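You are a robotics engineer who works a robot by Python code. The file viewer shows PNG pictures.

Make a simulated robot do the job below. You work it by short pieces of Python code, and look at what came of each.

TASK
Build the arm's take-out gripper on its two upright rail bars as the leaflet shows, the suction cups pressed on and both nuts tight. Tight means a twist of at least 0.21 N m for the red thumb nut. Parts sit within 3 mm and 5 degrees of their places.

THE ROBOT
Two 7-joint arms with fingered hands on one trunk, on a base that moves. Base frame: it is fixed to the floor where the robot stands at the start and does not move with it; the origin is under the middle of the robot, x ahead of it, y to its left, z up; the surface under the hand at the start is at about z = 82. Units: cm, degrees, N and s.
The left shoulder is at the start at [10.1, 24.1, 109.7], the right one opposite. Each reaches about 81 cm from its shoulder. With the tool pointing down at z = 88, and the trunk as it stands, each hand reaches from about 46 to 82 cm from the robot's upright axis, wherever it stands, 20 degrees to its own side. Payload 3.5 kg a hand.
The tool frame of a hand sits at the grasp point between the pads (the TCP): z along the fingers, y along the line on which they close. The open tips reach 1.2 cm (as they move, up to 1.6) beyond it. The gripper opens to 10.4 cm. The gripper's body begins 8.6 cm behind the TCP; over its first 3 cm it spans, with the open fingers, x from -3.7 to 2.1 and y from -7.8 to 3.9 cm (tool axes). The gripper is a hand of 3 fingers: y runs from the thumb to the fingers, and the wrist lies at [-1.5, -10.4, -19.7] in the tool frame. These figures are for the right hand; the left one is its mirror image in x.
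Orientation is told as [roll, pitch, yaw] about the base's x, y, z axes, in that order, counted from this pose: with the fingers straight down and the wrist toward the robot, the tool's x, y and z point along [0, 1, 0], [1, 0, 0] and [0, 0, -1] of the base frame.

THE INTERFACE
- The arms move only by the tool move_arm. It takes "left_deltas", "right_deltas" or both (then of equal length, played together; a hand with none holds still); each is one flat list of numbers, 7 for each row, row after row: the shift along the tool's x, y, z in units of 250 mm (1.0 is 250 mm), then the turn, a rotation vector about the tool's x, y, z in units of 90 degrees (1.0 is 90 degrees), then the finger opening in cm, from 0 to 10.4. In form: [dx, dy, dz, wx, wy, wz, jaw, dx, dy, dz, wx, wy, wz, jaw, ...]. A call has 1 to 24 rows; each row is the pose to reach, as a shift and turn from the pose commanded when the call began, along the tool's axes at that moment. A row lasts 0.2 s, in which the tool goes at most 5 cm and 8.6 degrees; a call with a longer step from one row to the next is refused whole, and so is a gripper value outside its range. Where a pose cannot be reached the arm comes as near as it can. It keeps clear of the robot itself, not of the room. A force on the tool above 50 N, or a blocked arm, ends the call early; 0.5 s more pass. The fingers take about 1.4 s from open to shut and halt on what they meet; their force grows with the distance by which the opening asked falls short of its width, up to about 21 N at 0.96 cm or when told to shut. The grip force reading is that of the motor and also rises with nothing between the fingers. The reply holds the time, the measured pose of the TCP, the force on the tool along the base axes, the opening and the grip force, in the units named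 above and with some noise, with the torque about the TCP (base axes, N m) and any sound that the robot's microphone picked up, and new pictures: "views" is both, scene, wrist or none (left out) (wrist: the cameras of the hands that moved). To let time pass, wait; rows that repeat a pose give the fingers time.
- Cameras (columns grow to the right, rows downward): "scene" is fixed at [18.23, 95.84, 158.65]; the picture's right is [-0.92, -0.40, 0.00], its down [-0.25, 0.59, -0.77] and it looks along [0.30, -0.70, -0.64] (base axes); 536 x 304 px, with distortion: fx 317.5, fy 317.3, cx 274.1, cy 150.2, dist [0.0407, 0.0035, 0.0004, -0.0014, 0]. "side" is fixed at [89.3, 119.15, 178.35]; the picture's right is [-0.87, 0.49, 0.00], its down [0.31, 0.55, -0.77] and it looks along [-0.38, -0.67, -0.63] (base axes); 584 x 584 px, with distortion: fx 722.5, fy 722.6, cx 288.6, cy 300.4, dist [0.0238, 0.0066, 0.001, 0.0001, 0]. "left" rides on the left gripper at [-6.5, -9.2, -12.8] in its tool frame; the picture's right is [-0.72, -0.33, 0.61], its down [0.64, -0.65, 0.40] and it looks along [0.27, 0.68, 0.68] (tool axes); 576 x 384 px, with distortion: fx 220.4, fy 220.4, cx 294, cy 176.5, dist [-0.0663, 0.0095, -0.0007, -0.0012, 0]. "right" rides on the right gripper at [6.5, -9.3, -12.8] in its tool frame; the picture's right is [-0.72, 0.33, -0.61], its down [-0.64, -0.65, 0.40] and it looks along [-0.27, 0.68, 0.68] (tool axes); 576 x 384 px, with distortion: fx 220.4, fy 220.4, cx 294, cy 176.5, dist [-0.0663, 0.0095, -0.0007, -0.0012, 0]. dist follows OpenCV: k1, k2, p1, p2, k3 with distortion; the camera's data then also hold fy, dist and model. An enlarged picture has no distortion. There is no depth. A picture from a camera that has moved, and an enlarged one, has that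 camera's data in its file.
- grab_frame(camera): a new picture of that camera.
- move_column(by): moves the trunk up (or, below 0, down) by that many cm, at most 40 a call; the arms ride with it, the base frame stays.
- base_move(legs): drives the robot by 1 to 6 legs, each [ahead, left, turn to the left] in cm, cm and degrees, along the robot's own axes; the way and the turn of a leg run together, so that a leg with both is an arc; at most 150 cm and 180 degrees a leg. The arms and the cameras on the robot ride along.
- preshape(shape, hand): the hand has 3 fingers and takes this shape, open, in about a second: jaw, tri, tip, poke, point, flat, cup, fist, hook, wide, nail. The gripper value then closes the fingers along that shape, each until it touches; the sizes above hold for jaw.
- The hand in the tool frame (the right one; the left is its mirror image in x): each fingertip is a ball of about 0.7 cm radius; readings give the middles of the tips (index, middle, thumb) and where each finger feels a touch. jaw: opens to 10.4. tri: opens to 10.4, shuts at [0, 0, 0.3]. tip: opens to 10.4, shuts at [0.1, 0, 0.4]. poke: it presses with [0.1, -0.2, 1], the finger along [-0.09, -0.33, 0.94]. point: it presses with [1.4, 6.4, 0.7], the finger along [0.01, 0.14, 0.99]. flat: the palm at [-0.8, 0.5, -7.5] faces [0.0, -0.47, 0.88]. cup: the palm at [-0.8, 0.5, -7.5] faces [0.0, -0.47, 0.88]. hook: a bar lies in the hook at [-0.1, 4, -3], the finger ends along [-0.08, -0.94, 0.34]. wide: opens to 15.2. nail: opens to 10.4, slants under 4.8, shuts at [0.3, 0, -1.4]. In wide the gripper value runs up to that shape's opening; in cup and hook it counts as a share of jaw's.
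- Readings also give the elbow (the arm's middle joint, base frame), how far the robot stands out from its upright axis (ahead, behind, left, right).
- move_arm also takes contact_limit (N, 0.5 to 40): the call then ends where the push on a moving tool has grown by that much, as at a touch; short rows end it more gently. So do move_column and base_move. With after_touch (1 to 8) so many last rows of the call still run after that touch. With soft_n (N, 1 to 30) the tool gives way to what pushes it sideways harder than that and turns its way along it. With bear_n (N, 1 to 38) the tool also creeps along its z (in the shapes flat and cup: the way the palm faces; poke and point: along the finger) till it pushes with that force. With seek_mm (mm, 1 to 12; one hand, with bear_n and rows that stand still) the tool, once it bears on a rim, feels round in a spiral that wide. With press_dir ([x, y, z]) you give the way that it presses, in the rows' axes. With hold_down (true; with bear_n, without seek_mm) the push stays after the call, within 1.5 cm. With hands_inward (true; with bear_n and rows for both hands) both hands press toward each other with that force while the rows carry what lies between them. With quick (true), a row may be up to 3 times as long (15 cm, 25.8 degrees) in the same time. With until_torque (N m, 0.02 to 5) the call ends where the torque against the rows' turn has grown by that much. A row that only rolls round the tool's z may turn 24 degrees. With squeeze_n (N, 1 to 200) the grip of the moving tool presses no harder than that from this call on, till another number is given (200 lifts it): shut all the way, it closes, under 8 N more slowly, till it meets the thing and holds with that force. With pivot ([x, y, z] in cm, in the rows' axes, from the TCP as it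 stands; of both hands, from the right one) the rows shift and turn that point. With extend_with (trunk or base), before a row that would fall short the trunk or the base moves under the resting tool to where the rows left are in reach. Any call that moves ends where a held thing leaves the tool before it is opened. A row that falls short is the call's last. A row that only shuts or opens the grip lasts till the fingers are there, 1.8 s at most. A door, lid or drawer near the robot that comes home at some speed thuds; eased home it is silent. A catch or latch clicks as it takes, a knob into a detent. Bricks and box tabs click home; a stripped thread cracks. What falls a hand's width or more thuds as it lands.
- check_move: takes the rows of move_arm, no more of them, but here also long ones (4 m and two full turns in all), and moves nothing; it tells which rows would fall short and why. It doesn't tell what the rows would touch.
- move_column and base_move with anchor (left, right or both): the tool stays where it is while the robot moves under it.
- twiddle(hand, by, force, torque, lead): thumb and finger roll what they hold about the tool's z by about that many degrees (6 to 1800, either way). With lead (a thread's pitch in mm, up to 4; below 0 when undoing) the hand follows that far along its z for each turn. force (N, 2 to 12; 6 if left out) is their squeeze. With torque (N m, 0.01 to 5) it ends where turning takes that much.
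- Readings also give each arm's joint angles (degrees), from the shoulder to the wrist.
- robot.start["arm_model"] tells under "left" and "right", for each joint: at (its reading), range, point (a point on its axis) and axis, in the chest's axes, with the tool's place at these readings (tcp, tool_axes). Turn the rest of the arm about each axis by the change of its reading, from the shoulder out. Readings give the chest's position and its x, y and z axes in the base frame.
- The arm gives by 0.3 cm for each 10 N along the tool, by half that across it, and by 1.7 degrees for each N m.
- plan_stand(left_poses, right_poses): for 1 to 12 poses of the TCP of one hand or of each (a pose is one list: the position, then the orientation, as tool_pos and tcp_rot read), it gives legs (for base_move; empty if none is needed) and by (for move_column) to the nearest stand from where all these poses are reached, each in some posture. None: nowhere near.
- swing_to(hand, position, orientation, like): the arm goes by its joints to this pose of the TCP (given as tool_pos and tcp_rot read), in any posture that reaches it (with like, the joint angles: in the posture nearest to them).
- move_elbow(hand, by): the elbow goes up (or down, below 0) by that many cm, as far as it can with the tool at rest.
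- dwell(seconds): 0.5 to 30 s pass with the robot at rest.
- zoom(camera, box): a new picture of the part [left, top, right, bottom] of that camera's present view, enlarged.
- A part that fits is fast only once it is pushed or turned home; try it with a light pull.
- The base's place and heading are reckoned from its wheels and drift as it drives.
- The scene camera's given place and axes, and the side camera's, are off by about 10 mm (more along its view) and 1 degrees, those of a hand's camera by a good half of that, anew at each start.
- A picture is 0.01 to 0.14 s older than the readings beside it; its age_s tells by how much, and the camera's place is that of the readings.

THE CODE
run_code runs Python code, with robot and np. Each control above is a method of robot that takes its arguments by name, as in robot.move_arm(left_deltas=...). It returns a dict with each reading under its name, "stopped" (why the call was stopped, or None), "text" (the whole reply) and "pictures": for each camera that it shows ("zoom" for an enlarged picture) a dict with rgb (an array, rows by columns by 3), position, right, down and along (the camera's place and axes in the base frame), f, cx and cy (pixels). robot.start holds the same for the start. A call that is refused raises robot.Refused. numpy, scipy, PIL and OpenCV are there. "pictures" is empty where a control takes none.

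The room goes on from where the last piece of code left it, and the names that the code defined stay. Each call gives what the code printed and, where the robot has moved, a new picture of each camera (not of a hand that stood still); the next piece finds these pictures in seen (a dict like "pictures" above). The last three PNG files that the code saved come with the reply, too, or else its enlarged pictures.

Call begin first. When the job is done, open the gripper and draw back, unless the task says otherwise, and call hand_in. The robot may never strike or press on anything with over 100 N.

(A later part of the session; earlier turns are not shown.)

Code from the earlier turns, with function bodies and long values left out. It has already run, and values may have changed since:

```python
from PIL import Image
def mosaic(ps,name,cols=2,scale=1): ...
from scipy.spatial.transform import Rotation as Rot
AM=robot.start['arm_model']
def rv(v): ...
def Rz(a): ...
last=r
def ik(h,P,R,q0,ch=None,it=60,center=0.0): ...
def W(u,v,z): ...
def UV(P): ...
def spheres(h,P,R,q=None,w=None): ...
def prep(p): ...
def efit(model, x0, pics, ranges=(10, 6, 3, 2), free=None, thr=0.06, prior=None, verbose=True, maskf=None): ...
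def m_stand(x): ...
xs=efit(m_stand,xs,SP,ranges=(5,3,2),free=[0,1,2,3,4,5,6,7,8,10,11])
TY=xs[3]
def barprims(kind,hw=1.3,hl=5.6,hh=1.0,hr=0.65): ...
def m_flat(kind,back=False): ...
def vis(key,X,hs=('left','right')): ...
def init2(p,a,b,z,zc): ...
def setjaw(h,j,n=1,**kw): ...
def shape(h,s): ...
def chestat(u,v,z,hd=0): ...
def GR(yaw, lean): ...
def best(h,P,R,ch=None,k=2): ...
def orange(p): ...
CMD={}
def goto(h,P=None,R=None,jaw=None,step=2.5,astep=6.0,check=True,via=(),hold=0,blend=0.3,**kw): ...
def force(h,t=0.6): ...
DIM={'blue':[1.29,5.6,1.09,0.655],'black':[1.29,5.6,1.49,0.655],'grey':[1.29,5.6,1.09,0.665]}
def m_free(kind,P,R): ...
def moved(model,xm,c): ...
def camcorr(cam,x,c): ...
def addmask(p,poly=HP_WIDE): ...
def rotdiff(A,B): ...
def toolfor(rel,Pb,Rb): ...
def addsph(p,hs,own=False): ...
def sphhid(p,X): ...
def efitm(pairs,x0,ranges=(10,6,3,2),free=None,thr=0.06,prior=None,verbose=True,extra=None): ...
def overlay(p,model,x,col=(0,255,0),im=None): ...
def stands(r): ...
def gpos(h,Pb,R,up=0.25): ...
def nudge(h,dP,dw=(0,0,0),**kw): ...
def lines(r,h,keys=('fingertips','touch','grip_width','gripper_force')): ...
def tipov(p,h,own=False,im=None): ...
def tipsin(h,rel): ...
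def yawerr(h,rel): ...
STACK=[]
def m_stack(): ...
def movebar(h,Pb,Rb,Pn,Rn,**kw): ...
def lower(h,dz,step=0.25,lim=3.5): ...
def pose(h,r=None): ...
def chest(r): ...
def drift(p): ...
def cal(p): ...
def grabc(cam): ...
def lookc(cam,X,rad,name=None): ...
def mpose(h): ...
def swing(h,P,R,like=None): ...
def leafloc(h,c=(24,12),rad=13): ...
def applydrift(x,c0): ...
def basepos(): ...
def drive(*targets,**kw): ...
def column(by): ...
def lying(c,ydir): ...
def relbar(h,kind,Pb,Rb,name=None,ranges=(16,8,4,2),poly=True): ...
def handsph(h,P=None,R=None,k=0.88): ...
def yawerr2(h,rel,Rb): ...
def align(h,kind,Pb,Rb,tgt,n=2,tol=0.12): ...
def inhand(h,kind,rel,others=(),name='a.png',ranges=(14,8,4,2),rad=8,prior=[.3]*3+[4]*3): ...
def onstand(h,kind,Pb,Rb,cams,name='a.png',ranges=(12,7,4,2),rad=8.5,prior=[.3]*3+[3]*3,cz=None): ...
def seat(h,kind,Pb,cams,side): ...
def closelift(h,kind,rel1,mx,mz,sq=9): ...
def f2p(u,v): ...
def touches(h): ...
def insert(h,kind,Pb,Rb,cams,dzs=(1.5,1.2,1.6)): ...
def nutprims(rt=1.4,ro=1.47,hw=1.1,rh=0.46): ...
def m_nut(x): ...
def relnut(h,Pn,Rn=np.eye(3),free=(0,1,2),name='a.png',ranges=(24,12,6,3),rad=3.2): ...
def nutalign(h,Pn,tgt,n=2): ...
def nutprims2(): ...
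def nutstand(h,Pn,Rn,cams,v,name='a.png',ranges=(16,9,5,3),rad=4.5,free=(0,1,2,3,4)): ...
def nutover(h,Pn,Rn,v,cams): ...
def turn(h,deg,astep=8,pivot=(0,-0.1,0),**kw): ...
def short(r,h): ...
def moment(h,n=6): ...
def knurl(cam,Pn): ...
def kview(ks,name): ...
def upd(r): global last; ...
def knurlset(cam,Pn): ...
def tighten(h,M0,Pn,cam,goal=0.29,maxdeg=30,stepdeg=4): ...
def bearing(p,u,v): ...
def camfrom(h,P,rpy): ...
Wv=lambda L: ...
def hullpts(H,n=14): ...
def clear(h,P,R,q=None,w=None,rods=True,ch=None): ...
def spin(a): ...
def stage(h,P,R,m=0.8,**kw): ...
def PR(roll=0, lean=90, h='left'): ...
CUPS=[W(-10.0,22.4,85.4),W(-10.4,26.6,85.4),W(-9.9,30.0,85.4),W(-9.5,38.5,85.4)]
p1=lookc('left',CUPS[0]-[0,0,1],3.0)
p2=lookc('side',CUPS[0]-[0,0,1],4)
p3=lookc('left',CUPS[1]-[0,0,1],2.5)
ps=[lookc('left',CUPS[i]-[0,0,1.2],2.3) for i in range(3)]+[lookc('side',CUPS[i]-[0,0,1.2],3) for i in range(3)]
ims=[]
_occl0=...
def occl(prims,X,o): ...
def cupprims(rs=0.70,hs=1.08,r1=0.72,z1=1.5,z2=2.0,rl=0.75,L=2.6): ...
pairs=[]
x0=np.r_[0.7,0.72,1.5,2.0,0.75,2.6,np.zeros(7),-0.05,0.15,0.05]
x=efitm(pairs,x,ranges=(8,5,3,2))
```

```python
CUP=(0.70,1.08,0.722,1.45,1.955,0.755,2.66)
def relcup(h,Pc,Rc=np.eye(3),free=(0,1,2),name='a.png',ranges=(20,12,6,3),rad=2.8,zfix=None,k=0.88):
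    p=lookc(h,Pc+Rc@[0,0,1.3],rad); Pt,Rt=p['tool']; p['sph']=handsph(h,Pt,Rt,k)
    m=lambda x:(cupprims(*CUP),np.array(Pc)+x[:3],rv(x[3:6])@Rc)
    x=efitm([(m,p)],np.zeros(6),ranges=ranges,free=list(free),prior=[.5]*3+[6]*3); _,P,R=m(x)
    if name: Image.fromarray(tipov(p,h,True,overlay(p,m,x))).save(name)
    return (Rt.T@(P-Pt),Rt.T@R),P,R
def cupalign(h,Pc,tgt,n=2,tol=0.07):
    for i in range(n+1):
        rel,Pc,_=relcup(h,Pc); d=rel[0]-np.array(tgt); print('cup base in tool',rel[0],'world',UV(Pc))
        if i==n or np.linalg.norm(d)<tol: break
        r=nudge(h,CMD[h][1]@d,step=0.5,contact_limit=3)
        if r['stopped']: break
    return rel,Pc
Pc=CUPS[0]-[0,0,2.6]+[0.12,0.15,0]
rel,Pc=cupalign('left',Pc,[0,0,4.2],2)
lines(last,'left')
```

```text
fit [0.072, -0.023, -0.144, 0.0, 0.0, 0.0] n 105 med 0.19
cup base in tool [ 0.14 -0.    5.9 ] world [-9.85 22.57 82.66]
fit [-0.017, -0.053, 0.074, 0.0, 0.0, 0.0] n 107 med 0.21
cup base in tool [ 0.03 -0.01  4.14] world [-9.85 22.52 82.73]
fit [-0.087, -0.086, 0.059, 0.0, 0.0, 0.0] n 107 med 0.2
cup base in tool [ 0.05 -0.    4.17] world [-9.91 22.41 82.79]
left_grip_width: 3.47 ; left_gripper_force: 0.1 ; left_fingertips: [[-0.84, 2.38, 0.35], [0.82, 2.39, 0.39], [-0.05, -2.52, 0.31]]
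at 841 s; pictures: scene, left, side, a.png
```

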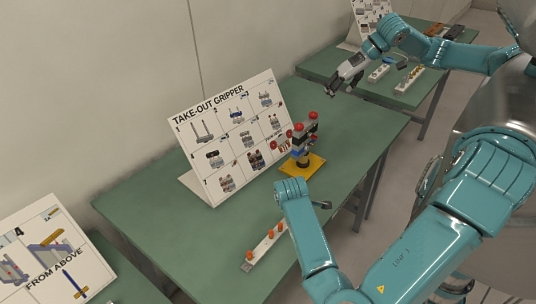

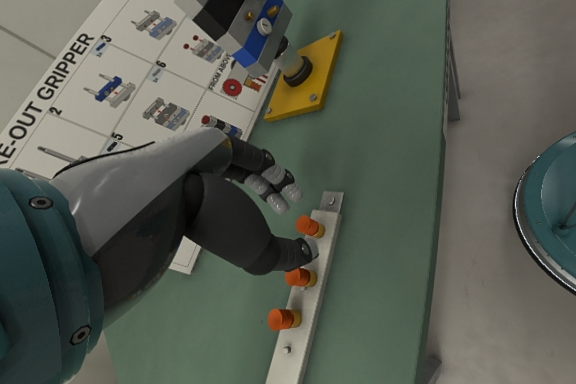

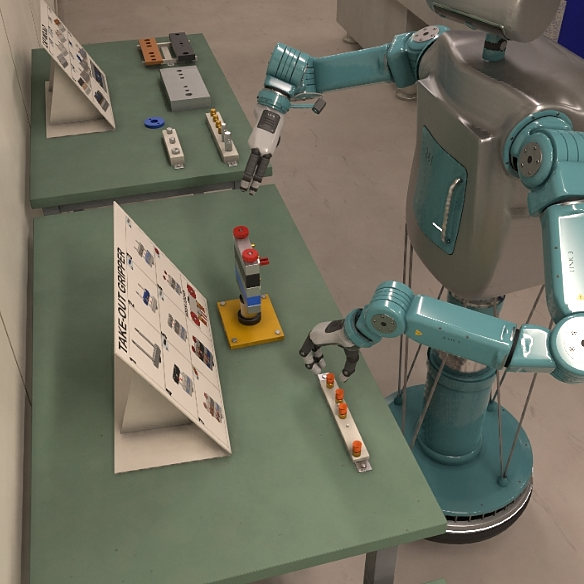

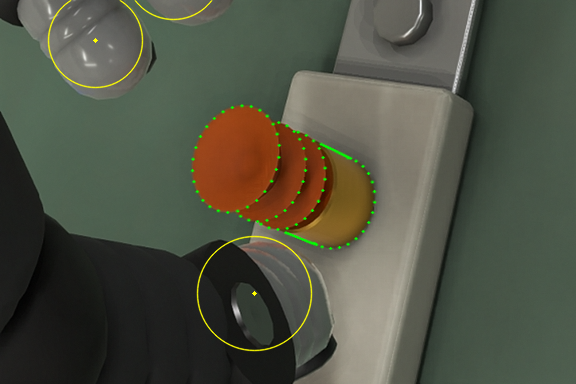

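```python
rel,Pc=cupalign('left',Pc,[0,0,2.03],2)
setjaw('left',2.2,n=3,squeeze_n=6); lines(last,'left')
rel,Pc,_=relcup('left',Pc); print(rel[0])
p2=lookc('side',Pc+[0,0,1.5],3); p3=lookc('scene',Pc+[0,0,1.5],4)
mosaic([tipov(p2,'left'),tipov(p3,'left')],'b.png')
```

```text
fit [0.004, -0.004, -0.004, 0.0, 0.0, 0.0] n 107 med 0.18
cup base in tool [0.05 0.   4.17] world [-9.91 22.41 82.78]
fit [0.113, 0.043, -0.02, 0.0, 0.0, 0.0] n 108 med 0.21
cup base in tool [ 0.03 -0.02  1.92] world [-9.81 22.48 82.76]
fit [-0.066, 0.03, 0.048, 0.0, 0.0, 0.0] n 107 med 0.19
cup base in tool [-0.06  0.06  2.14] world [-9.88 22.49 82.81]
left_grip_width: 2.07 ; left_gripper_force: 0.0 ; left_fingertips: [[-0.96, 1.82, 0.37], [0.86, 1.81, 0.37], [-0.03, -1.81, 0.25]]
fit [0.004, -0.001, -0.007, 0.0, 0.0, 0.0] n 79 med 0.23
[-0.05  0.08  2.15]
at 844 s; pictures: scene, left, side, a.png, b.png
```

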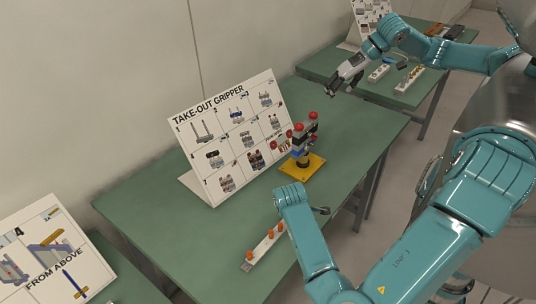

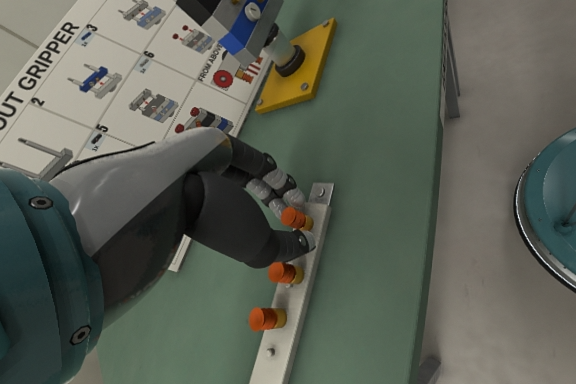

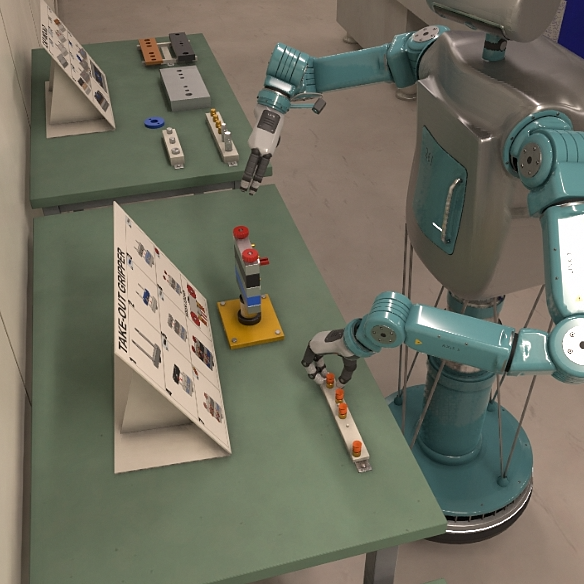

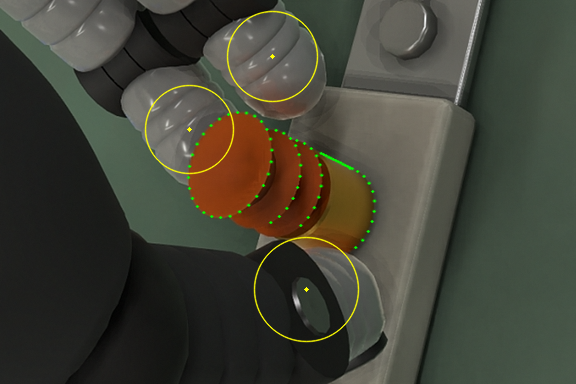

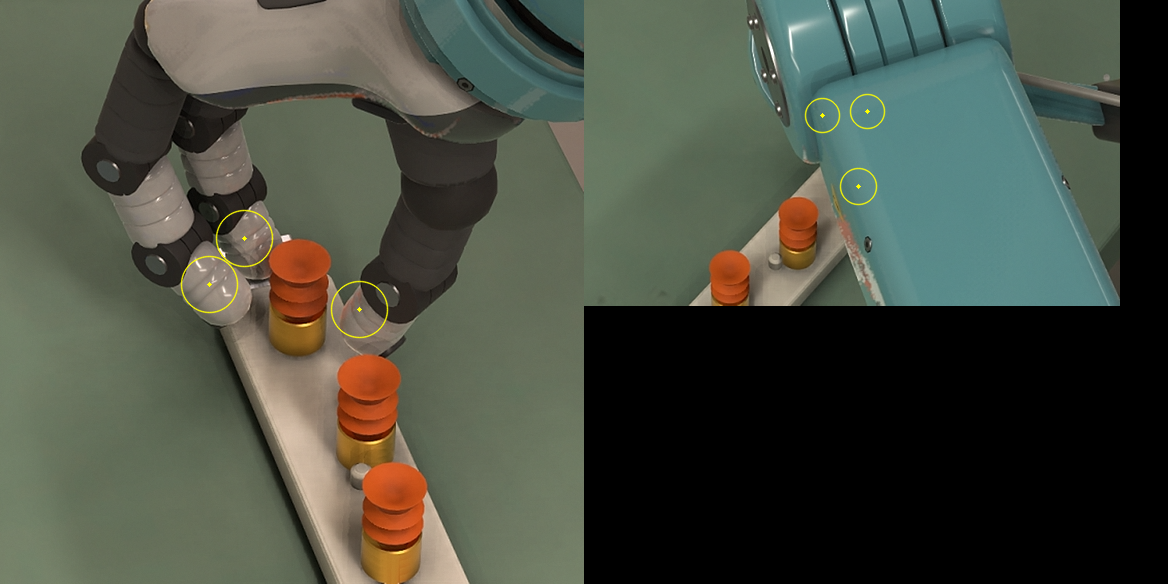

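```python
setjaw('left',0,n=6,squeeze_n=8); lines(last,'left'); print(force('left'))
rel,Pc,Rc=relcup('left',Pc,free=(0,1,2,3,4)); print(rel[0],rel[1][:,2]*57.3)
p2=lookc('side',Pc+[0,0,1.5],3)
mosaic([tipov(p2,'left')],'b.png',cols=1)
```

```text
left_grip_width: 0.66 ; left_gripper_force: 8.3 ; left_fingertips: [[-0.86, 1.19, 0.4], [0.91, 0.87, 0.39], [0.0, -0.99, 0.32]] ; left_touch: [[-0.59, 0.78, 0.36], [0.47, 0.6, 0.49], [-0.08, -0.37, 0.32]]
[-0.15 -0.17 -0.3 ]
fit [-0.111, -0.023, 0.121, 1.798, 0.956, 0.0] n 67 med 0.24
[-0.16  0.05  2.02] [ -0.19   1.95 -57.27]
at 847 s; pictures: scene, left, side, a.png, b.png
```

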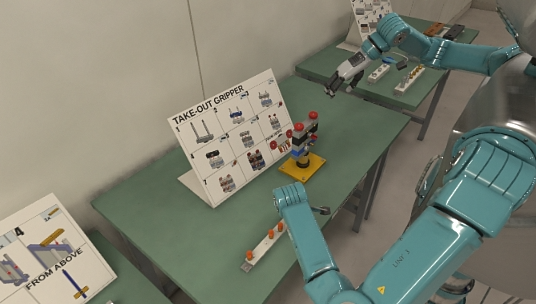

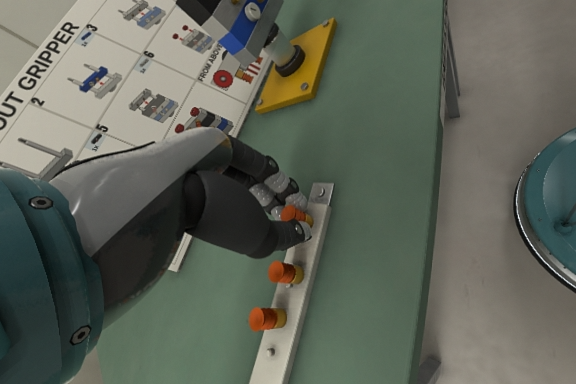

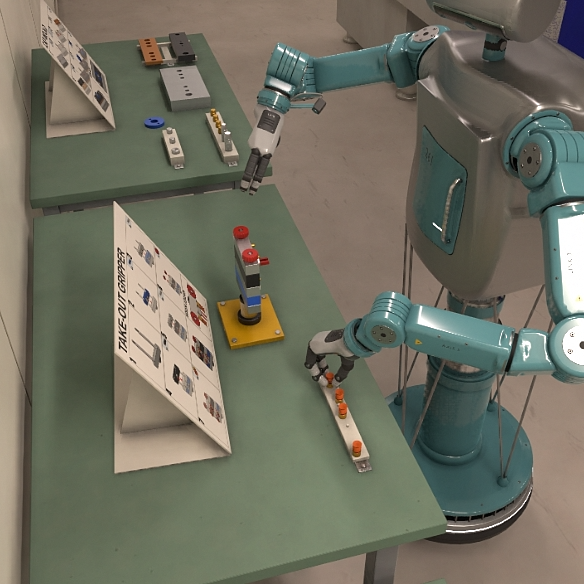

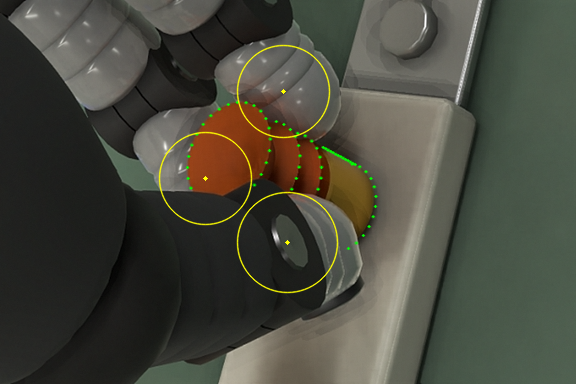

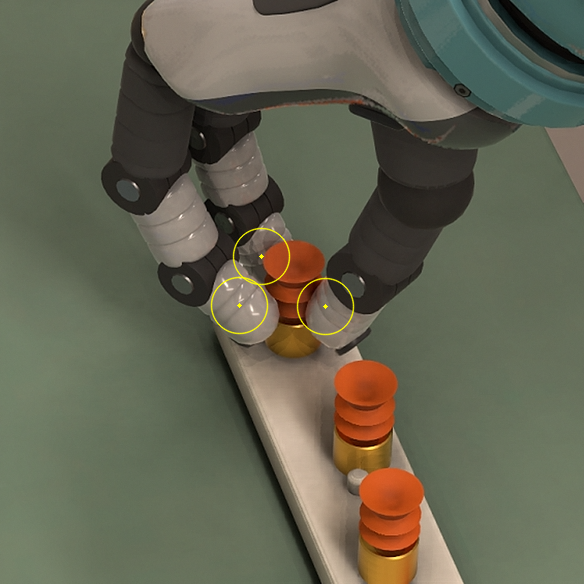

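```python
r=nudge('left',[0,0,0.6],step=0.2,contact_limit=8); print(force('left')); lines(last,'left')
r=nudge('left',[0,0,2.6],step=0.5,contact_limit=8); print(force('left')); lines(last,'left')
Pt,Rt=pose('left')
rel,Pc,Rc=relcup('left',Pt+Rt@rel[0],Rt@rel[1],free=(0,1,2,3,4)); print(rel[0],rel[1][:,2]*57.3)
p2=lookc('side',Pc+[0,0,0.5],3)
mosaic([tipov(p2,'left')],'b.png',cols=1)
```

```text
[-0.27  0.5  -0.26]
left_grip_width: 0.65 ; left_gripper_force: 7.6 ; left_fingertips: [[-0.86, 1.19, 0.4], [0.91, 0.87, 0.39], [0.0, -0.99, 0.32]] ; left_touch: [[-0.55, 0.76, 0.32], [0.54, 0.62, 0.39], [-0.11, -0.42, 0.26]]
[-0.1   0.03  0.01]
left_grip_width: 0.61 ; left_gripper_force: 8.2 ; left_fingertips: [[-0.86, 1.19, 0.4], [0.91, 0.87, 0.39], [0.0, -0.99, 0.32]] ; left_touch: [[-0.59, 0.71, 0.31], [0.51, 0.74, 0.43], [-0.09, -0.37, 0.32]]
fit [-0.064, 0.047, -0.197, -0.728, -0.786, 0.0] n 66 med 0.16
[-0.11  0.15  2.09] [ -0.61   0.91 -57.29]
at 850 s; pictures: scene, left, side, a.png, b.png
```

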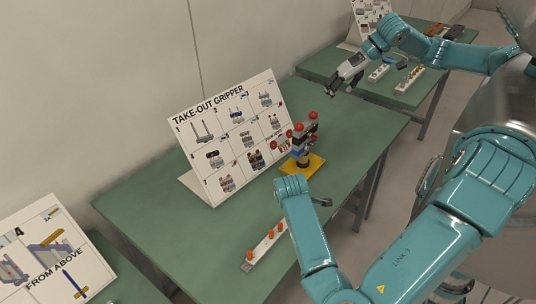

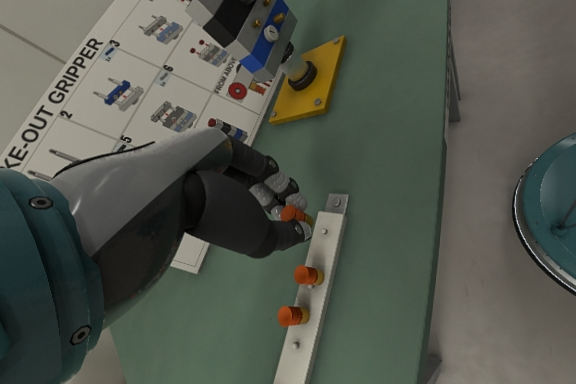

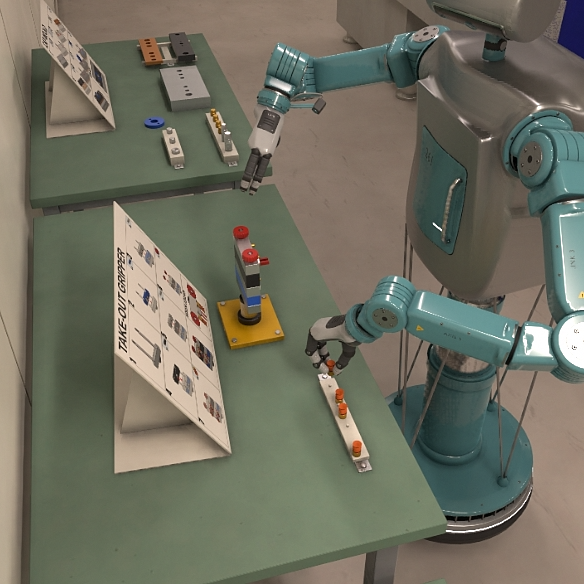

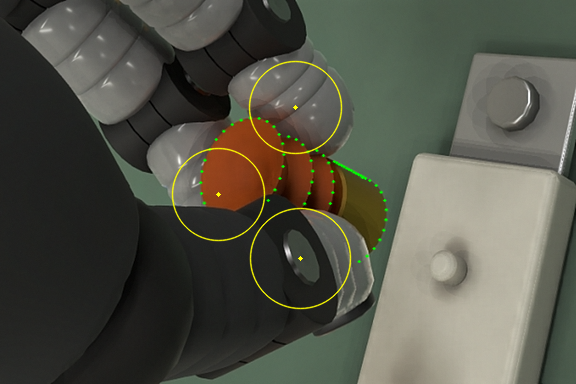

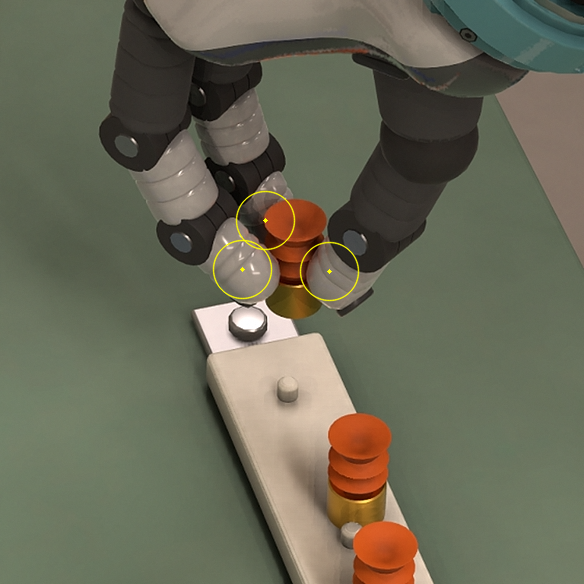

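```python
relC=rel
pr=grabc('right'); Pt,Rt=pr['tool']; camP=Rt.T@(pr['position']-Pt); camR=Rt.T@np.array([pr['right'],pr['down'],pr['along']]).T
print(camP)
tgt=W(-2.5,0,96)
res=[]
q0=np.array(last['right_joint angles'])
for cu,cv,cz in[(-5,-15,96.5),(-6,-17,96.5),(-4,-18,96.5),(-7,-14,96.5)]:
  C=W(cu,cv,cz)
  for yaw in range(0,91,15):
    for lean in(30,45,60,75,90):
      for pit in(-30,-15,0,15):
        R=GR(yaw,lean)@rv([pit,0,0]); P=C-R@camP
        d=camR.T@R.T@(tgt-C)
        if d[2]<=0: continue
        px=294+220*d[0]/d[2]; py=176+220*d[1]/d[2]
        if not(70<px<240 and 60<py<320): continue
        cl=clear('right',P,R,None,3.0); m=min(x[0] for x in cl.values())
        if m<3: continue
        q,e=ik('right',P,R,q0,center=3)
        if e>0.2: continue
        rg=np.array(AM['right']['range']); mg=min((q-rg[:,0]).min(),(rg[:,1]-q).min())
        cl=clear('right',P,R,q,3.0); m=min(x[0] for x in cl.values())
        res.append((min(m,5)+min(mg,25)/5,(cu,cv,cz),yaw,lean,pit,int(px),int(py),m,int(mg),UV(P).round(1),q.round(0)))
res.sort(key=lambda a:-a[0])
for r_ in res[:15]: print(r_)
print(q0)
```

```text
[  6.81  -9.89 -13.34]
[ 72.3  36.8 -53.4 120.1  60.8 -82.6  -0.1]
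at 850 s; pictures: none, as the robot has not moved
```

```python
import collections
res=[];why=collections.Counter()
for cu,cv,cz in[(-5,-17,97),(-7,-20,97),(-5,-22,98),(-9,-16,97),(-6,-18,101)]:
  C=W(cu,cv,cz)
  for yaw in range(-15,106,15):
    for lean in(-15,0,15,30,45,60,75,90):
      for pit in(-60,-45,-30,-15,0,15,30):
        R=GR(yaw,lean)@rv([pit,0,0]); P=C-R@camP
        d=camR.T@R.T@(tgt-C)
        if d[2]<=0: continue
        px=294+220*d[0]/d[2]; py=176+220*d[1]/d[2]
        if not((50<px<240 and 50<py<330) or (50<px<480 and 45<py<85)): continue
        cl=clear('right',P,R,None,3.0); m=min(x[0] for x in cl.values())
        zmin=min(c[2]-r for n,c,r in spheres('right',P,R,None,3.0))
        if m<2.5 or zmin<84: why[min(cl,key=lambda k:cl[k][0]) if m<2.5 else 'z']+=1; continue
        q,e=ik('right',P,R,q0,center=3)
        if e>0.2: why['ik']+=1; continue
        rg=np.array(AM['right']['range']); mg=min((q-rg[:,0]).min(),(rg[:,1]-q).min())
        cl=clear('right',P,R,q,3.0); m=min(x[0] for x in cl.values())
        res.append((min(m,5)+min(mg,25)/5,(cu,cv,cz),yaw,lean,pit,int(px),int(py),m,int(mg),UV(P).round(1),q.round(0)))
res.sort(key=lambda a:-a[0])
for r_ in res[:25]: print(r_)
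print(why)
```

```text
(10.0, (-5, -17, 97), 60, 0, -60, 106, 125, 5.4, 34, array([ 9.2, -6.1, 98.9]), array([ 38.,  12., -19.,  68., 114., -47., -89.]))
(10.0, (-5, -17, 97), 60, 15, -60, 127, 105, 5.1, 37, array([  8.5,  -5.8, 100.6]), array([ 38.,  14., -22.,  74., 113., -45., -98.]))
(10.0, (-7, -20, 97), 45, 15, -60, 84, 46, 6.9, 56, array([  9. , -12.6, 100.6]), array([ 48.,  41., -58.,  87.,  19.,  15.,  22.]))
(10.0, (-7, -20, 97), 60, -15, -60, 119, 158, 5.5, 36, array([ 7.4, -9.2, 97.1]), array([ 34.,  14., -15.,  69., 115., -50., -76.]))
(10.0, (-7, -20, 97), 60, 0, -60, 129, 138, 5.6, 38, array([ 7.2, -9.1, 98.9]), array([ 34.,  16., -17.,  74., 114., -49., -86.]))
(10.0, (-5, -22, 98), 60, 0, -60, 87, 124, 5.8, 38, array([  9.2, -11.1,  99.9]), array([ 38.,  16., -14.,  69., 114., -53., -86.]))
(10.0, (-5, -22, 98), 60, 15, -60, 111, 100, 7.0, 40, array([  8.5, -10.8, 101.6]), array([ 37.,  18., -16.,  75., 113., -51., -96.]))
(10.0, (-5, -22, 98), 60, 30, -60, 139, 84, 6.2, 42, array([  7.5, -10.2, 103.1]), array([  36.,   20.,  -18.,   82.,  111.,  -49., -105.]))
(10.0, (-5, -22, 98), 60, 45, -60, 170, 75, 5.1, 55, array([  6.3,  -9.4, 104.2]), array([ 59.,  44., -69.,  89.,  -1.,  26.,  20.]))
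(10.0, (-9, -16, 97), 45, -15, -60, 83, 147, 5.1, 58, array([ 7.7, -9.3, 97.1]), array([ 43.,  35., -57.,  84.,  32.,  16.,  32.]))
(10.0, (-9, -16, 97), 45, 0, -60, 99, 120, 5.7, 55, array([ 7.5, -9.2, 98.9]), array([ 43.,  37., -56.,  88.,  29.,  13.,  21.]))
(10.0, (-6, -18, 101), 60, -15, -60, 73, 215, 5.6, 37, array([  8.4,  -7.2, 101.1]), array([ 38.,  15., -20.,  73., 113., -44., -68.]))
(10.0, (-6, -18, 101), 60, 0, -60, 68, 181, 5.7, 39, array([  8.2,  -7.1, 102.9]), array([ 38.,  17., -21.,  78., 112., -43., -78.]))
(10.0, (-6, -18, 101), 60, 0, -45, 131, 129, 5.7, 46, array([ 8.1, -7.2, 98.6]), array([ 44.,  24., -34.,  78., 102., -39., -63.]))
(10.0, (-6, -18, 101), 60, 15, -60, 74, 148, 5.4, 41, array([  7.5,  -6.8, 104.6]), array([ 38.,  19., -23.,  83., 110., -42., -88.]))
(10.0, (-6, -18, 101), 60, 15, -45, 134, 99, 5.6, 49, array([  8.5,  -7.4, 100.4]), array([ 45.,  27., -38.,  85.,  97., -34., -68.]))
(10.0, (-6, -18, 101), 60, 30, -60, 90, 119, 5.2, 54, array([  6.5,  -6.2, 106.1]), array([ 64.,  41., -73.,  89.,   7.,  21.,  29.]))
(10.0, (-6, -18, 101), 60, 30, -45, 145, 70, 5.4, 53, array([  8.4,  -7.3, 102.3]), array([ 47.,  31., -43.,  91.,  92., -27., -73.]))
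(10.0, (-6, -18, 101), 60, 45, -60, 115, 96, 5.1, 48, array([  5.3,  -5.4, 107.2]), array([ 67.,  43., -76.,  95.,  12.,  17.,  11.]))
(10.0, (-6, -18, 101), 60, 45, -45, 164, 46, 5.3, 46, array([  7.9,  -7. , 104.1]), array([ 72.,  43., -82.,  97.,  46.,   1., -20.]))
(10.0, (-6, -18, 101), 60, 60, -60, 145, 81, 5.0, 43, array([  3.8,  -4.6, 107.9]), array([ 69.,  44., -80., 101.,  20.,  14., -10.]))
(10.0, (-6, -18, 101), 60, 75, -60, 176, 74, 5.0, 38, array([  2.2,  -3.7, 108.1]), array([ 69.,  45., -81., 106.,  23.,   9., -29.]))
(10.0, (-6, -18, 101), 90, 90, -60, 107, 173, 5.1, 39, array([ -7.9,  -1.5, 107.8]), array([ 74.,  46., -88., 104.,  -6.,  39., -15.]))
(10.0, (-6, -18, 101), 105, 75, -60, 54, 274, 5.7, 30, array([-10.3,  -2.1, 108.1]), array([  39.,   21.,  -28.,   95.,  123.,  -82., -141.]))
(10.0, (-6, -18, 101), 105, 90, -45, 107, 173, 5.1, 39, array([ -7.9,  -1.5, 107.8]), array([ 74.,  46., -88., 104.,  -6.,  39., -15.]))
Counter({'rods': 253, 'leaf': 3})
at 850 s; pictures: none, as the robot has not moved
```

```python
setjaw('right',2.0)
RV=GR(60,0)@rv([-60,0,0]); PV=W(-7,-20,97)-RV@camP
stage('right',W(-2,-18,106),GR(60,0)@rv([-30,0,0]),m=2)
stage('right',PV+W(0,-5,3)-W(0,0,0),RV,m=2)
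stage('right',PV,RV,m=2)
p=lookc('right',W(-2,0,96),6); Image.fromarray(overlay(p,lambda x:m_stack(),None)).save('a.png')
```

```text
[ -1.94 -18.01 106.11] [45.4, 54.9, -34.4, 110.9, 95.4, -45.9, -28.3] {'leaf': (19.2, 'tip'), 'wall': (43.4, 'tip'), 'rods': (11.2, 'tip'), 'table': (24.6, 'upper'), 'nb': (19.0, 'upper')}
[  6.99 -14.28 101.85] [35.4, 24.8, -18.0, 77.4, 121.2, -48.9, -83.0] {'leaf': (9.3, 'tip'), 'wall': (34.7, 'tip'), 'rods': (9.1, 'tip'), 'table': (13.3, 'fore'), 'nb': (16.1, 'fore')}
[ 7.16 -9.07 98.82] [34.6, 18.1, -20.1, 74.6, 118.0, -46.0, -87.1] {'leaf': (6.9, 'tip'), 'wall': (34.5, 'tip'), 'rods': (5.5, 'fing'), 'table': (11.3, 'fore'), 'nb': (18.5, 'upper')}
Traceback (most recent call last):
  File "code42", line 19, in lookc
    def lookc(cam,X,rad,name=None): return cal(look(cam,X,rad,name,fr=grabc(cam)))
                                                                      ~~~~~^^^^^
  File "code42", line 18, in grabc
    f=grab(cam); f['cam']=cam; return cal(f)
                                      ~~~^^^
  File "code42", line 14, in cal
    q=applyc(p,CORR[c])
  File "code12", line 6, in applyc
    q=dict(p); Rm=camR(p); q['position']=np.array(p['position'],float)+Rm@d[:3]; R2=Rm@rv(d[3:6])
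                  ~~~~^^^
TypeError: 'numpy.ndarray' object is not callable
at 856 s; pictures: scene, right, side
```

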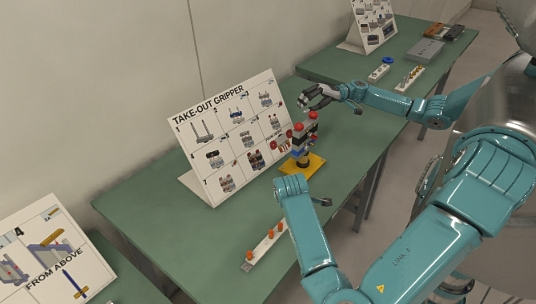

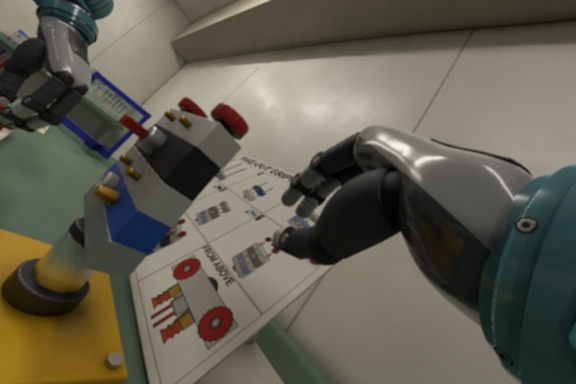

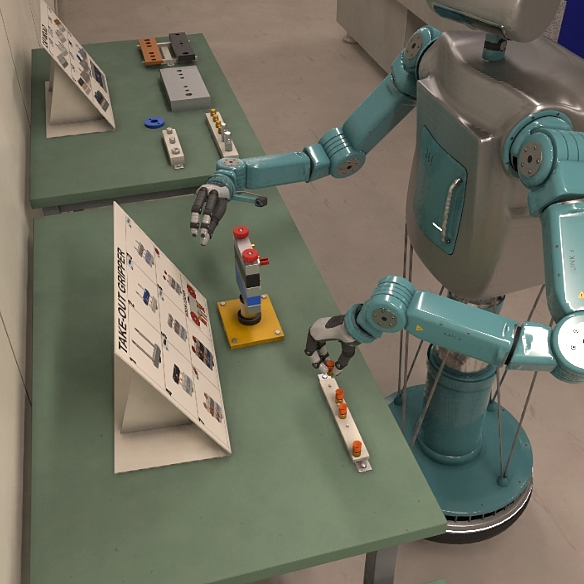

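```python
camRm=camR
def camR(p): return np.array([p['right'],p['down'],p['along']],float).T
import types,dis
def gl(code):
    s={i.argval for i in dis.get_instructions(code) if i.opname=='LOAD_GLOBAL'}
    for c in code.co_consts:
        if isinstance(c,types.CodeType): s|=gl(c)
    return s
mine={'camP','U','V','Z','PR','ps','pairs','x0','pr','tgt','res','q0','C','R','P','d','m','q','e','rg','mg','cl','why','CUP','CUPS','RV','PV','px','py','x','p','k','i','ims','rel','Pc','Rc','Pt','Rt','zmin','ch','nm','fn','r_','p1','p2','p3','P0','M0','F0','yaw','lean','pit','roll','cu','cv','cz'}
for n,f in list(globals().items()):
    if isinstance(f,types.FunctionType) and f.__code__.co_filename.startswith('code'):
        s=gl(f.__code__)&mine
        if s: print(n,s)
p=lookc('right',W(-2,0,96),6); Image.fromarray(overlay(p,lambda x:m_stack(),None)).save('a.png')
```

```text
PR {'U'}
camcorr {'P0'}
camfrom {'P0'}
relcup {'CUP'}
at 856 s; pictures: a.png
```

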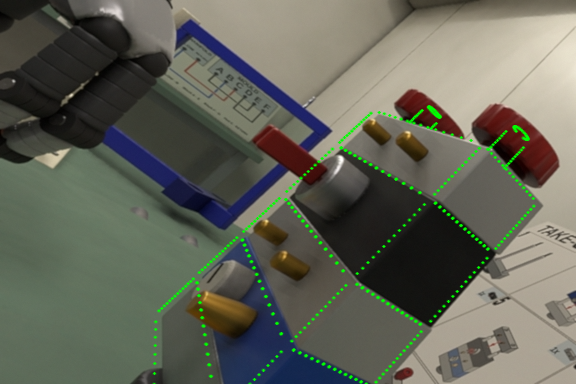

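```python
stage('left',W(-10,21,96),GR(-45,0),m=1.5,step=2)
Rmid=Rot.from_matrix([GR(-45,0),PR(10)]).mean().as_matrix()
stage('left',W(-10.5,12,97),Rmid,m=1.5,step=2); lines(last,'left')
stage('left',W(-9.5,-2,94.3),PR(10),m=1.5,step=2); lines(last,'left')
Pt,Rt=pose('left')
rel,Pc,Rc=relcup('left',Pt+Rt@relC[0],Rt@relC[1],free=(0,1,2,3,4,5)); print(rel[0],rel[1][:,2]*57.3)
```

```text
[-10.01  20.99  96.  ] [28.4, 56.5, -24.2, 125.6, 65.1, -71.8, 0.1] {'leaf': (21.8, 'tip'), 'wall': (49.3, 'fing'), 'rods': (11.0, 'fing'), 'table': (20.8, 'body'), 'nb': (74.9, 'body')}
CHECK: left hand would fall short: row 9 (row 9: joint 4 at its end (1 is at the shoulder); short by 0.5 cm and 3.0 degrees; the last pose is in reach with the trunk moved by 5.0 cm; with extend_with the robot looks for a place from which the rows are in reach)
left fingertips at the last pose, as now bent (base frame): [[33.2, 29.6, 96.2], [34.4, 30.2, 97.3], [33.6, 31.9, 96.7]]
Traceback (most recent call last):
  File "code115", line 3, in <module>
    stage('left',W(-10.5,12,97),Rmid,m=1.5,step=2); lines(last,'left')
    ~~~~~^^^^^^^^^^^^^^^^^^^^^^^^^^^^^^^^^^^^^^^^^
  File "code88", line 6, in stage
    r=goto(h,P,R,**kw); Pm,Rm=pose(h); print(UV(Pm),r[h+'_joint angles'],clear(h,Pm,Rm,r[h+'_joint angles'])); return r
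  File "code22", line 16, in goto
    print('CHECK:',c['text']); raise RuntimeError('would fall short')
                               ^^^^^^^^^^^^^^^^^^^^^^^^^^^^^^^^^^^^^^
RuntimeError: would fall short
at 858 s; pictures: scene, left, side
```

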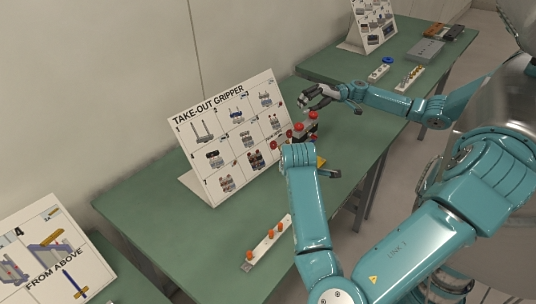

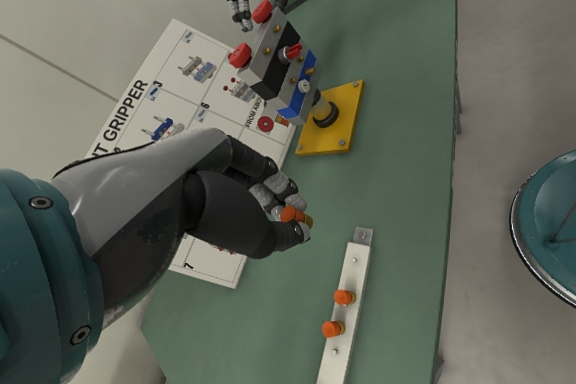

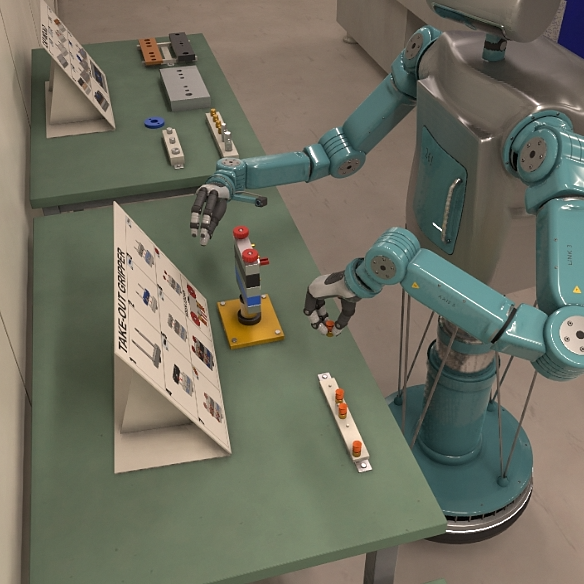

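```python
def simpath(h,way,q=None,ch=None,start=None,n=6):
    Pc_,Rc_=start or pose(h); q=np.array(last[h+'_joint angles']) if q is None else q; rg=np.array(AM[h]['range'])
    for P_,R_ in way:
        w_=Rot.from_matrix(Rc_.T@R_).as_rotvec(); mg=999; cm={}
        for s in np.linspace(0,1,n+1)[1:]:
            p=Pc_+(P_-Pc_)*s; r=Rc_@Rot.from_rotvec(w_*s).as_matrix(); q,e=ik(h,p,r,q,ch,center=0.5)
            mm=np.minimum(q-rg[:,0],rg[:,1]-q)
            if mm.min()<mg: mg=mm.min(); j=mm.argmin()+1
            for k,x in clear(h,p,r,q,1.0,True,ch).items():
                if k not in cm or x[0]<cm[k][0]: cm[k]=x
        print(UV(P_),q.round(0),'margin %.0f J%d'%(mg,j),'err %.1f'%e,{k:cm[k] for k in('rods','table','leaf')}); Pc_,Rc_=P_,R_
simpath('left',[(W(-8,14,94),GR(-90,-20)),(W(-9,2,94),GR(-90,-50)),(W(-9,-2,94.3),PR(10))])
print()
simpath('left',[(W(-8,14,94),GR(-90,-20)),(W(-9,2,94),GR(-90,-50)),(W(-9,-2,94.3),PR(10)),(W(-3.4,2,94.1),PR(30)),(W(-9,2,99.3),PR(0))],ch=chestat(-58,-2,123.4))
```

```text
[-8. 14. 94.] [ 43.  52. -46. 119.  73. -62. -46.] margin 19 J4 err 0.0 {'rods': (5.6, 'fing'), 'table': (18.5, 'body'), 'leaf': (18.9, 'tip')}
[-9.  2. 94.] [ 33.  36. -58. 131.  15. -56. -31.] margin 13 J4 err 0.0 {'rods': (2.5, 'tip'), 'table': (13.3, 'cam'), 'leaf': (18.9, 'tip')}
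[-9.  -2.  94.3] [ 16.  27. -64. 120. -44. -35. -33.] margin 13 J4 err 0.0 {'rods': (3.1, 'tip'), 'table': (5.6, 'cam'), 'leaf': (19.5, 'tip')}

[-8. 14. 94.] [ 55.  48. -55. 105.  80. -60. -53.] margin 33 J4 err 0.0 {'rods': (5.6, 'fing'), 'table': (18.5, 'body'), 'leaf': (18.9, 'tip')}
[-9.  2. 94.] [ 45.  36. -64. 120.  22. -49. -29.] margin 24 J4 err 0.0 {'rods': (2.5, 'tip'), 'table': (13.3, 'cam'), 'leaf': (18.9, 'tip')}
[-9.  -2.  94.3] [ 26.  26. -63. 112. -39. -32. -30.] margin 23 J4 err 0.0 {'rods': (3.1, 'tip'), 'table': (5.6, 'cam'), 'leaf': (19.5, 'tip')}
[-3.4  2.  94.1] [ 43.  32. -71. 109. -16. -40. -50.] margin 32 J4 err 0.0 {'rods': (-0.8, 'tip'), 'table': (5.9, 'cam'), 'leaf': (14.5, 'tip')}
[-9.   2.  99.3] [ 20.  32. -53. 121. -34. -26. -28.] margin 23 J4 err 0.0 {'rods': (-0.8, 'tip'), 'table': (8.3, 'cam'), 'leaf': (15.8, 'tip')}
at 858 s; pictures: none, as the robot has not moved
```

```python
stage('left',W(-8,14,94),GR(-90,-20),m=1.5,step=2)
stage('left',W(-9,2,94),GR(-90,-50),m=1.5,step=2)
stage('left',W(-9,-2,94.3),PR(15),m=1.5,step=2); lines(last,'left')
Pt,Rt=pose('left')
rel,Pc,Rc=relcup('left',Pt+Rt@relC[0],Rt@relC[1],free=(0,1,2,3,4,5)); print(rel[0],rel[1][:,2]*57.3)
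```

```text
[-7.89 13.96 94.03] [37.3, 47.5, -37.3, 118.7, 70.8, -67.7, -48.5] {'leaf': (18.8, 'tip'), 'wall': (50.0, 'tip'), 'rods': (5.5, 'fing'), 'table': (18.5, 'body'), 'nb': (66.9, 'body')}
[-9.15  2.   93.87] [24.6, 30.8, -49.3, 131.1, 16.5, -58.7, -40.4] {'leaf': (19.5, 'tip'), 'wall': (51.4, 'tip'), 'rods': (3.1, 'tip'), 'table': (13.2, 'cam'), 'nb': (54.6, 'body')}
[-8.9  -2.07 94.27] [11.9, 24.1, -58.0, 120.9, -35.0, -34.9, -49.9] {'leaf': (19.4, 'tip'), 'wall': (51.8, 'tip'), 'rods': (3.5, 'tip'), 'table': (6.5, 'cam'), 'nb': (49.4, 'body')}
left_grip_width: 0.69 ; left_gripper_force: 8.1 ; left_fingertips: [[-0.83, 1.13, 0.35], [0.91, 0.87, 0.39], [-0.06, -1.03, 0.37]] ; left_touch: [[-0.43, 0.86, 0.32], [0.53, 0.57, 0.34], [-0.09, -0.47, 0.25]]
fit [-0.225, 0.263, -0.085, -0.016, 0.026, 0.476] n 67 med 0.21
[-0.15  0.04  2.02] [ -0.53   1.32 -57.28]
at 864 s; pictures: scene, left, side, a.png
```

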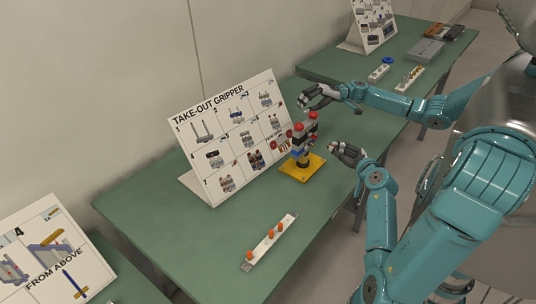

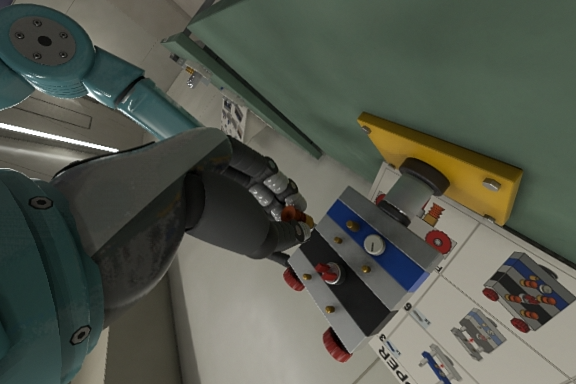

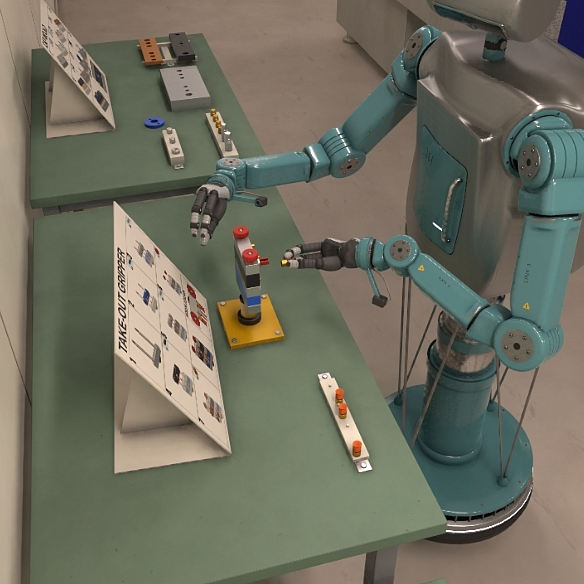

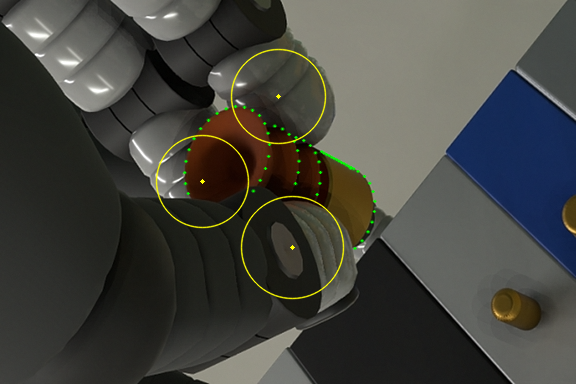

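```python
print(STACK,DIM,xs)
prS,PS,RS=m_stack(); print(UV(PS),rotdiff(RS,Rz(TY)))
def frontprims(sv=2.0,z1=94.1,z2=99.3,sl=0.9,sr=0.3,done=()):
    pr=[p for p in m_stack()[0] if p[0]=='box']
    for j,(v,z) in enumerate([(-sv,z1),(sv,z1),(-sv,z2),(sv,z2)]):
        zz=z-xs[2]
        pr+=[('cyl',[-1.3,v,zz],[-1.3-sl+0.05,v,zz],sr),('circ',[-1.3-sl+0.03,v,zz],[1,0,0],sr-0.02),('circ',[-1.3,v,zz],[1,0,0],sr)]
    zz=96.7-xs[2]
    pr+=[('cyl',[-1.3,0,zz],[-2.45,0,zz],1.0),('circ',[-1.3,0,zz],[1,0,0],1.0)]
    return pr
ps=[lookc('left',W(-1.8,0,96.7),4.5),lookc('right',W(-1.8,0,96.7),4.0)]
ps[0]['sph']=handsph('left',*ps[0]['tool']); addsph(ps[1],['left'])
pairs=[(lambda x,k=k:(frontprims(*x[:5]),PS+x[5+3*k:8+3*k],RS),p) for k,p in enumerate(ps)]
x=efitm(pairs,np.r_[2,94.1,99.3,0.9,0.3,np.zeros(6)],ranges=(16,10,6,3),free=list(range(5,11)))
x=efitm(pairs,x,ranges=(8,5,3,2))
mosaic([overlay(p,m,x) for m,p in pairs]+[p['rgb'] for p in ps],'a.png',scale=1.4)
```

```text
[('blue', np.float64(91.88140507244414)), ('grey', np.float64(94.08140507244414)), ('black', np.float64(96.68140507244414)), ('grey', np.float64(99.28140507244413))] {'blue': [1.29, 5.6, 1.09, 0.655], 'black': [1.29, 5.6, 1.49, 0.655], 'grey': [1.29, 5.6, 1.09, 0.665]} [ 40.76  16.61  90.79 -14.94   4.01   1.27   5.59   1.89   0.6    9.    11.19   0.38]
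[ 0.    0.   90.79] [0. 0. 0.]
fit [2.0, 94.1, 99.3, 0.9, 0.3, 0.292, 0.06, 0.153, 0.192, -0.132, 0.054] n 1039 med 0.73
fit [1.993, 94.094, 99.257, 0.852, 0.289, 0.243, 0.093, 0.149, 0.122, -0.236, 0.074] n 1039 med 0.43
at 864 s; pictures: a.png
```

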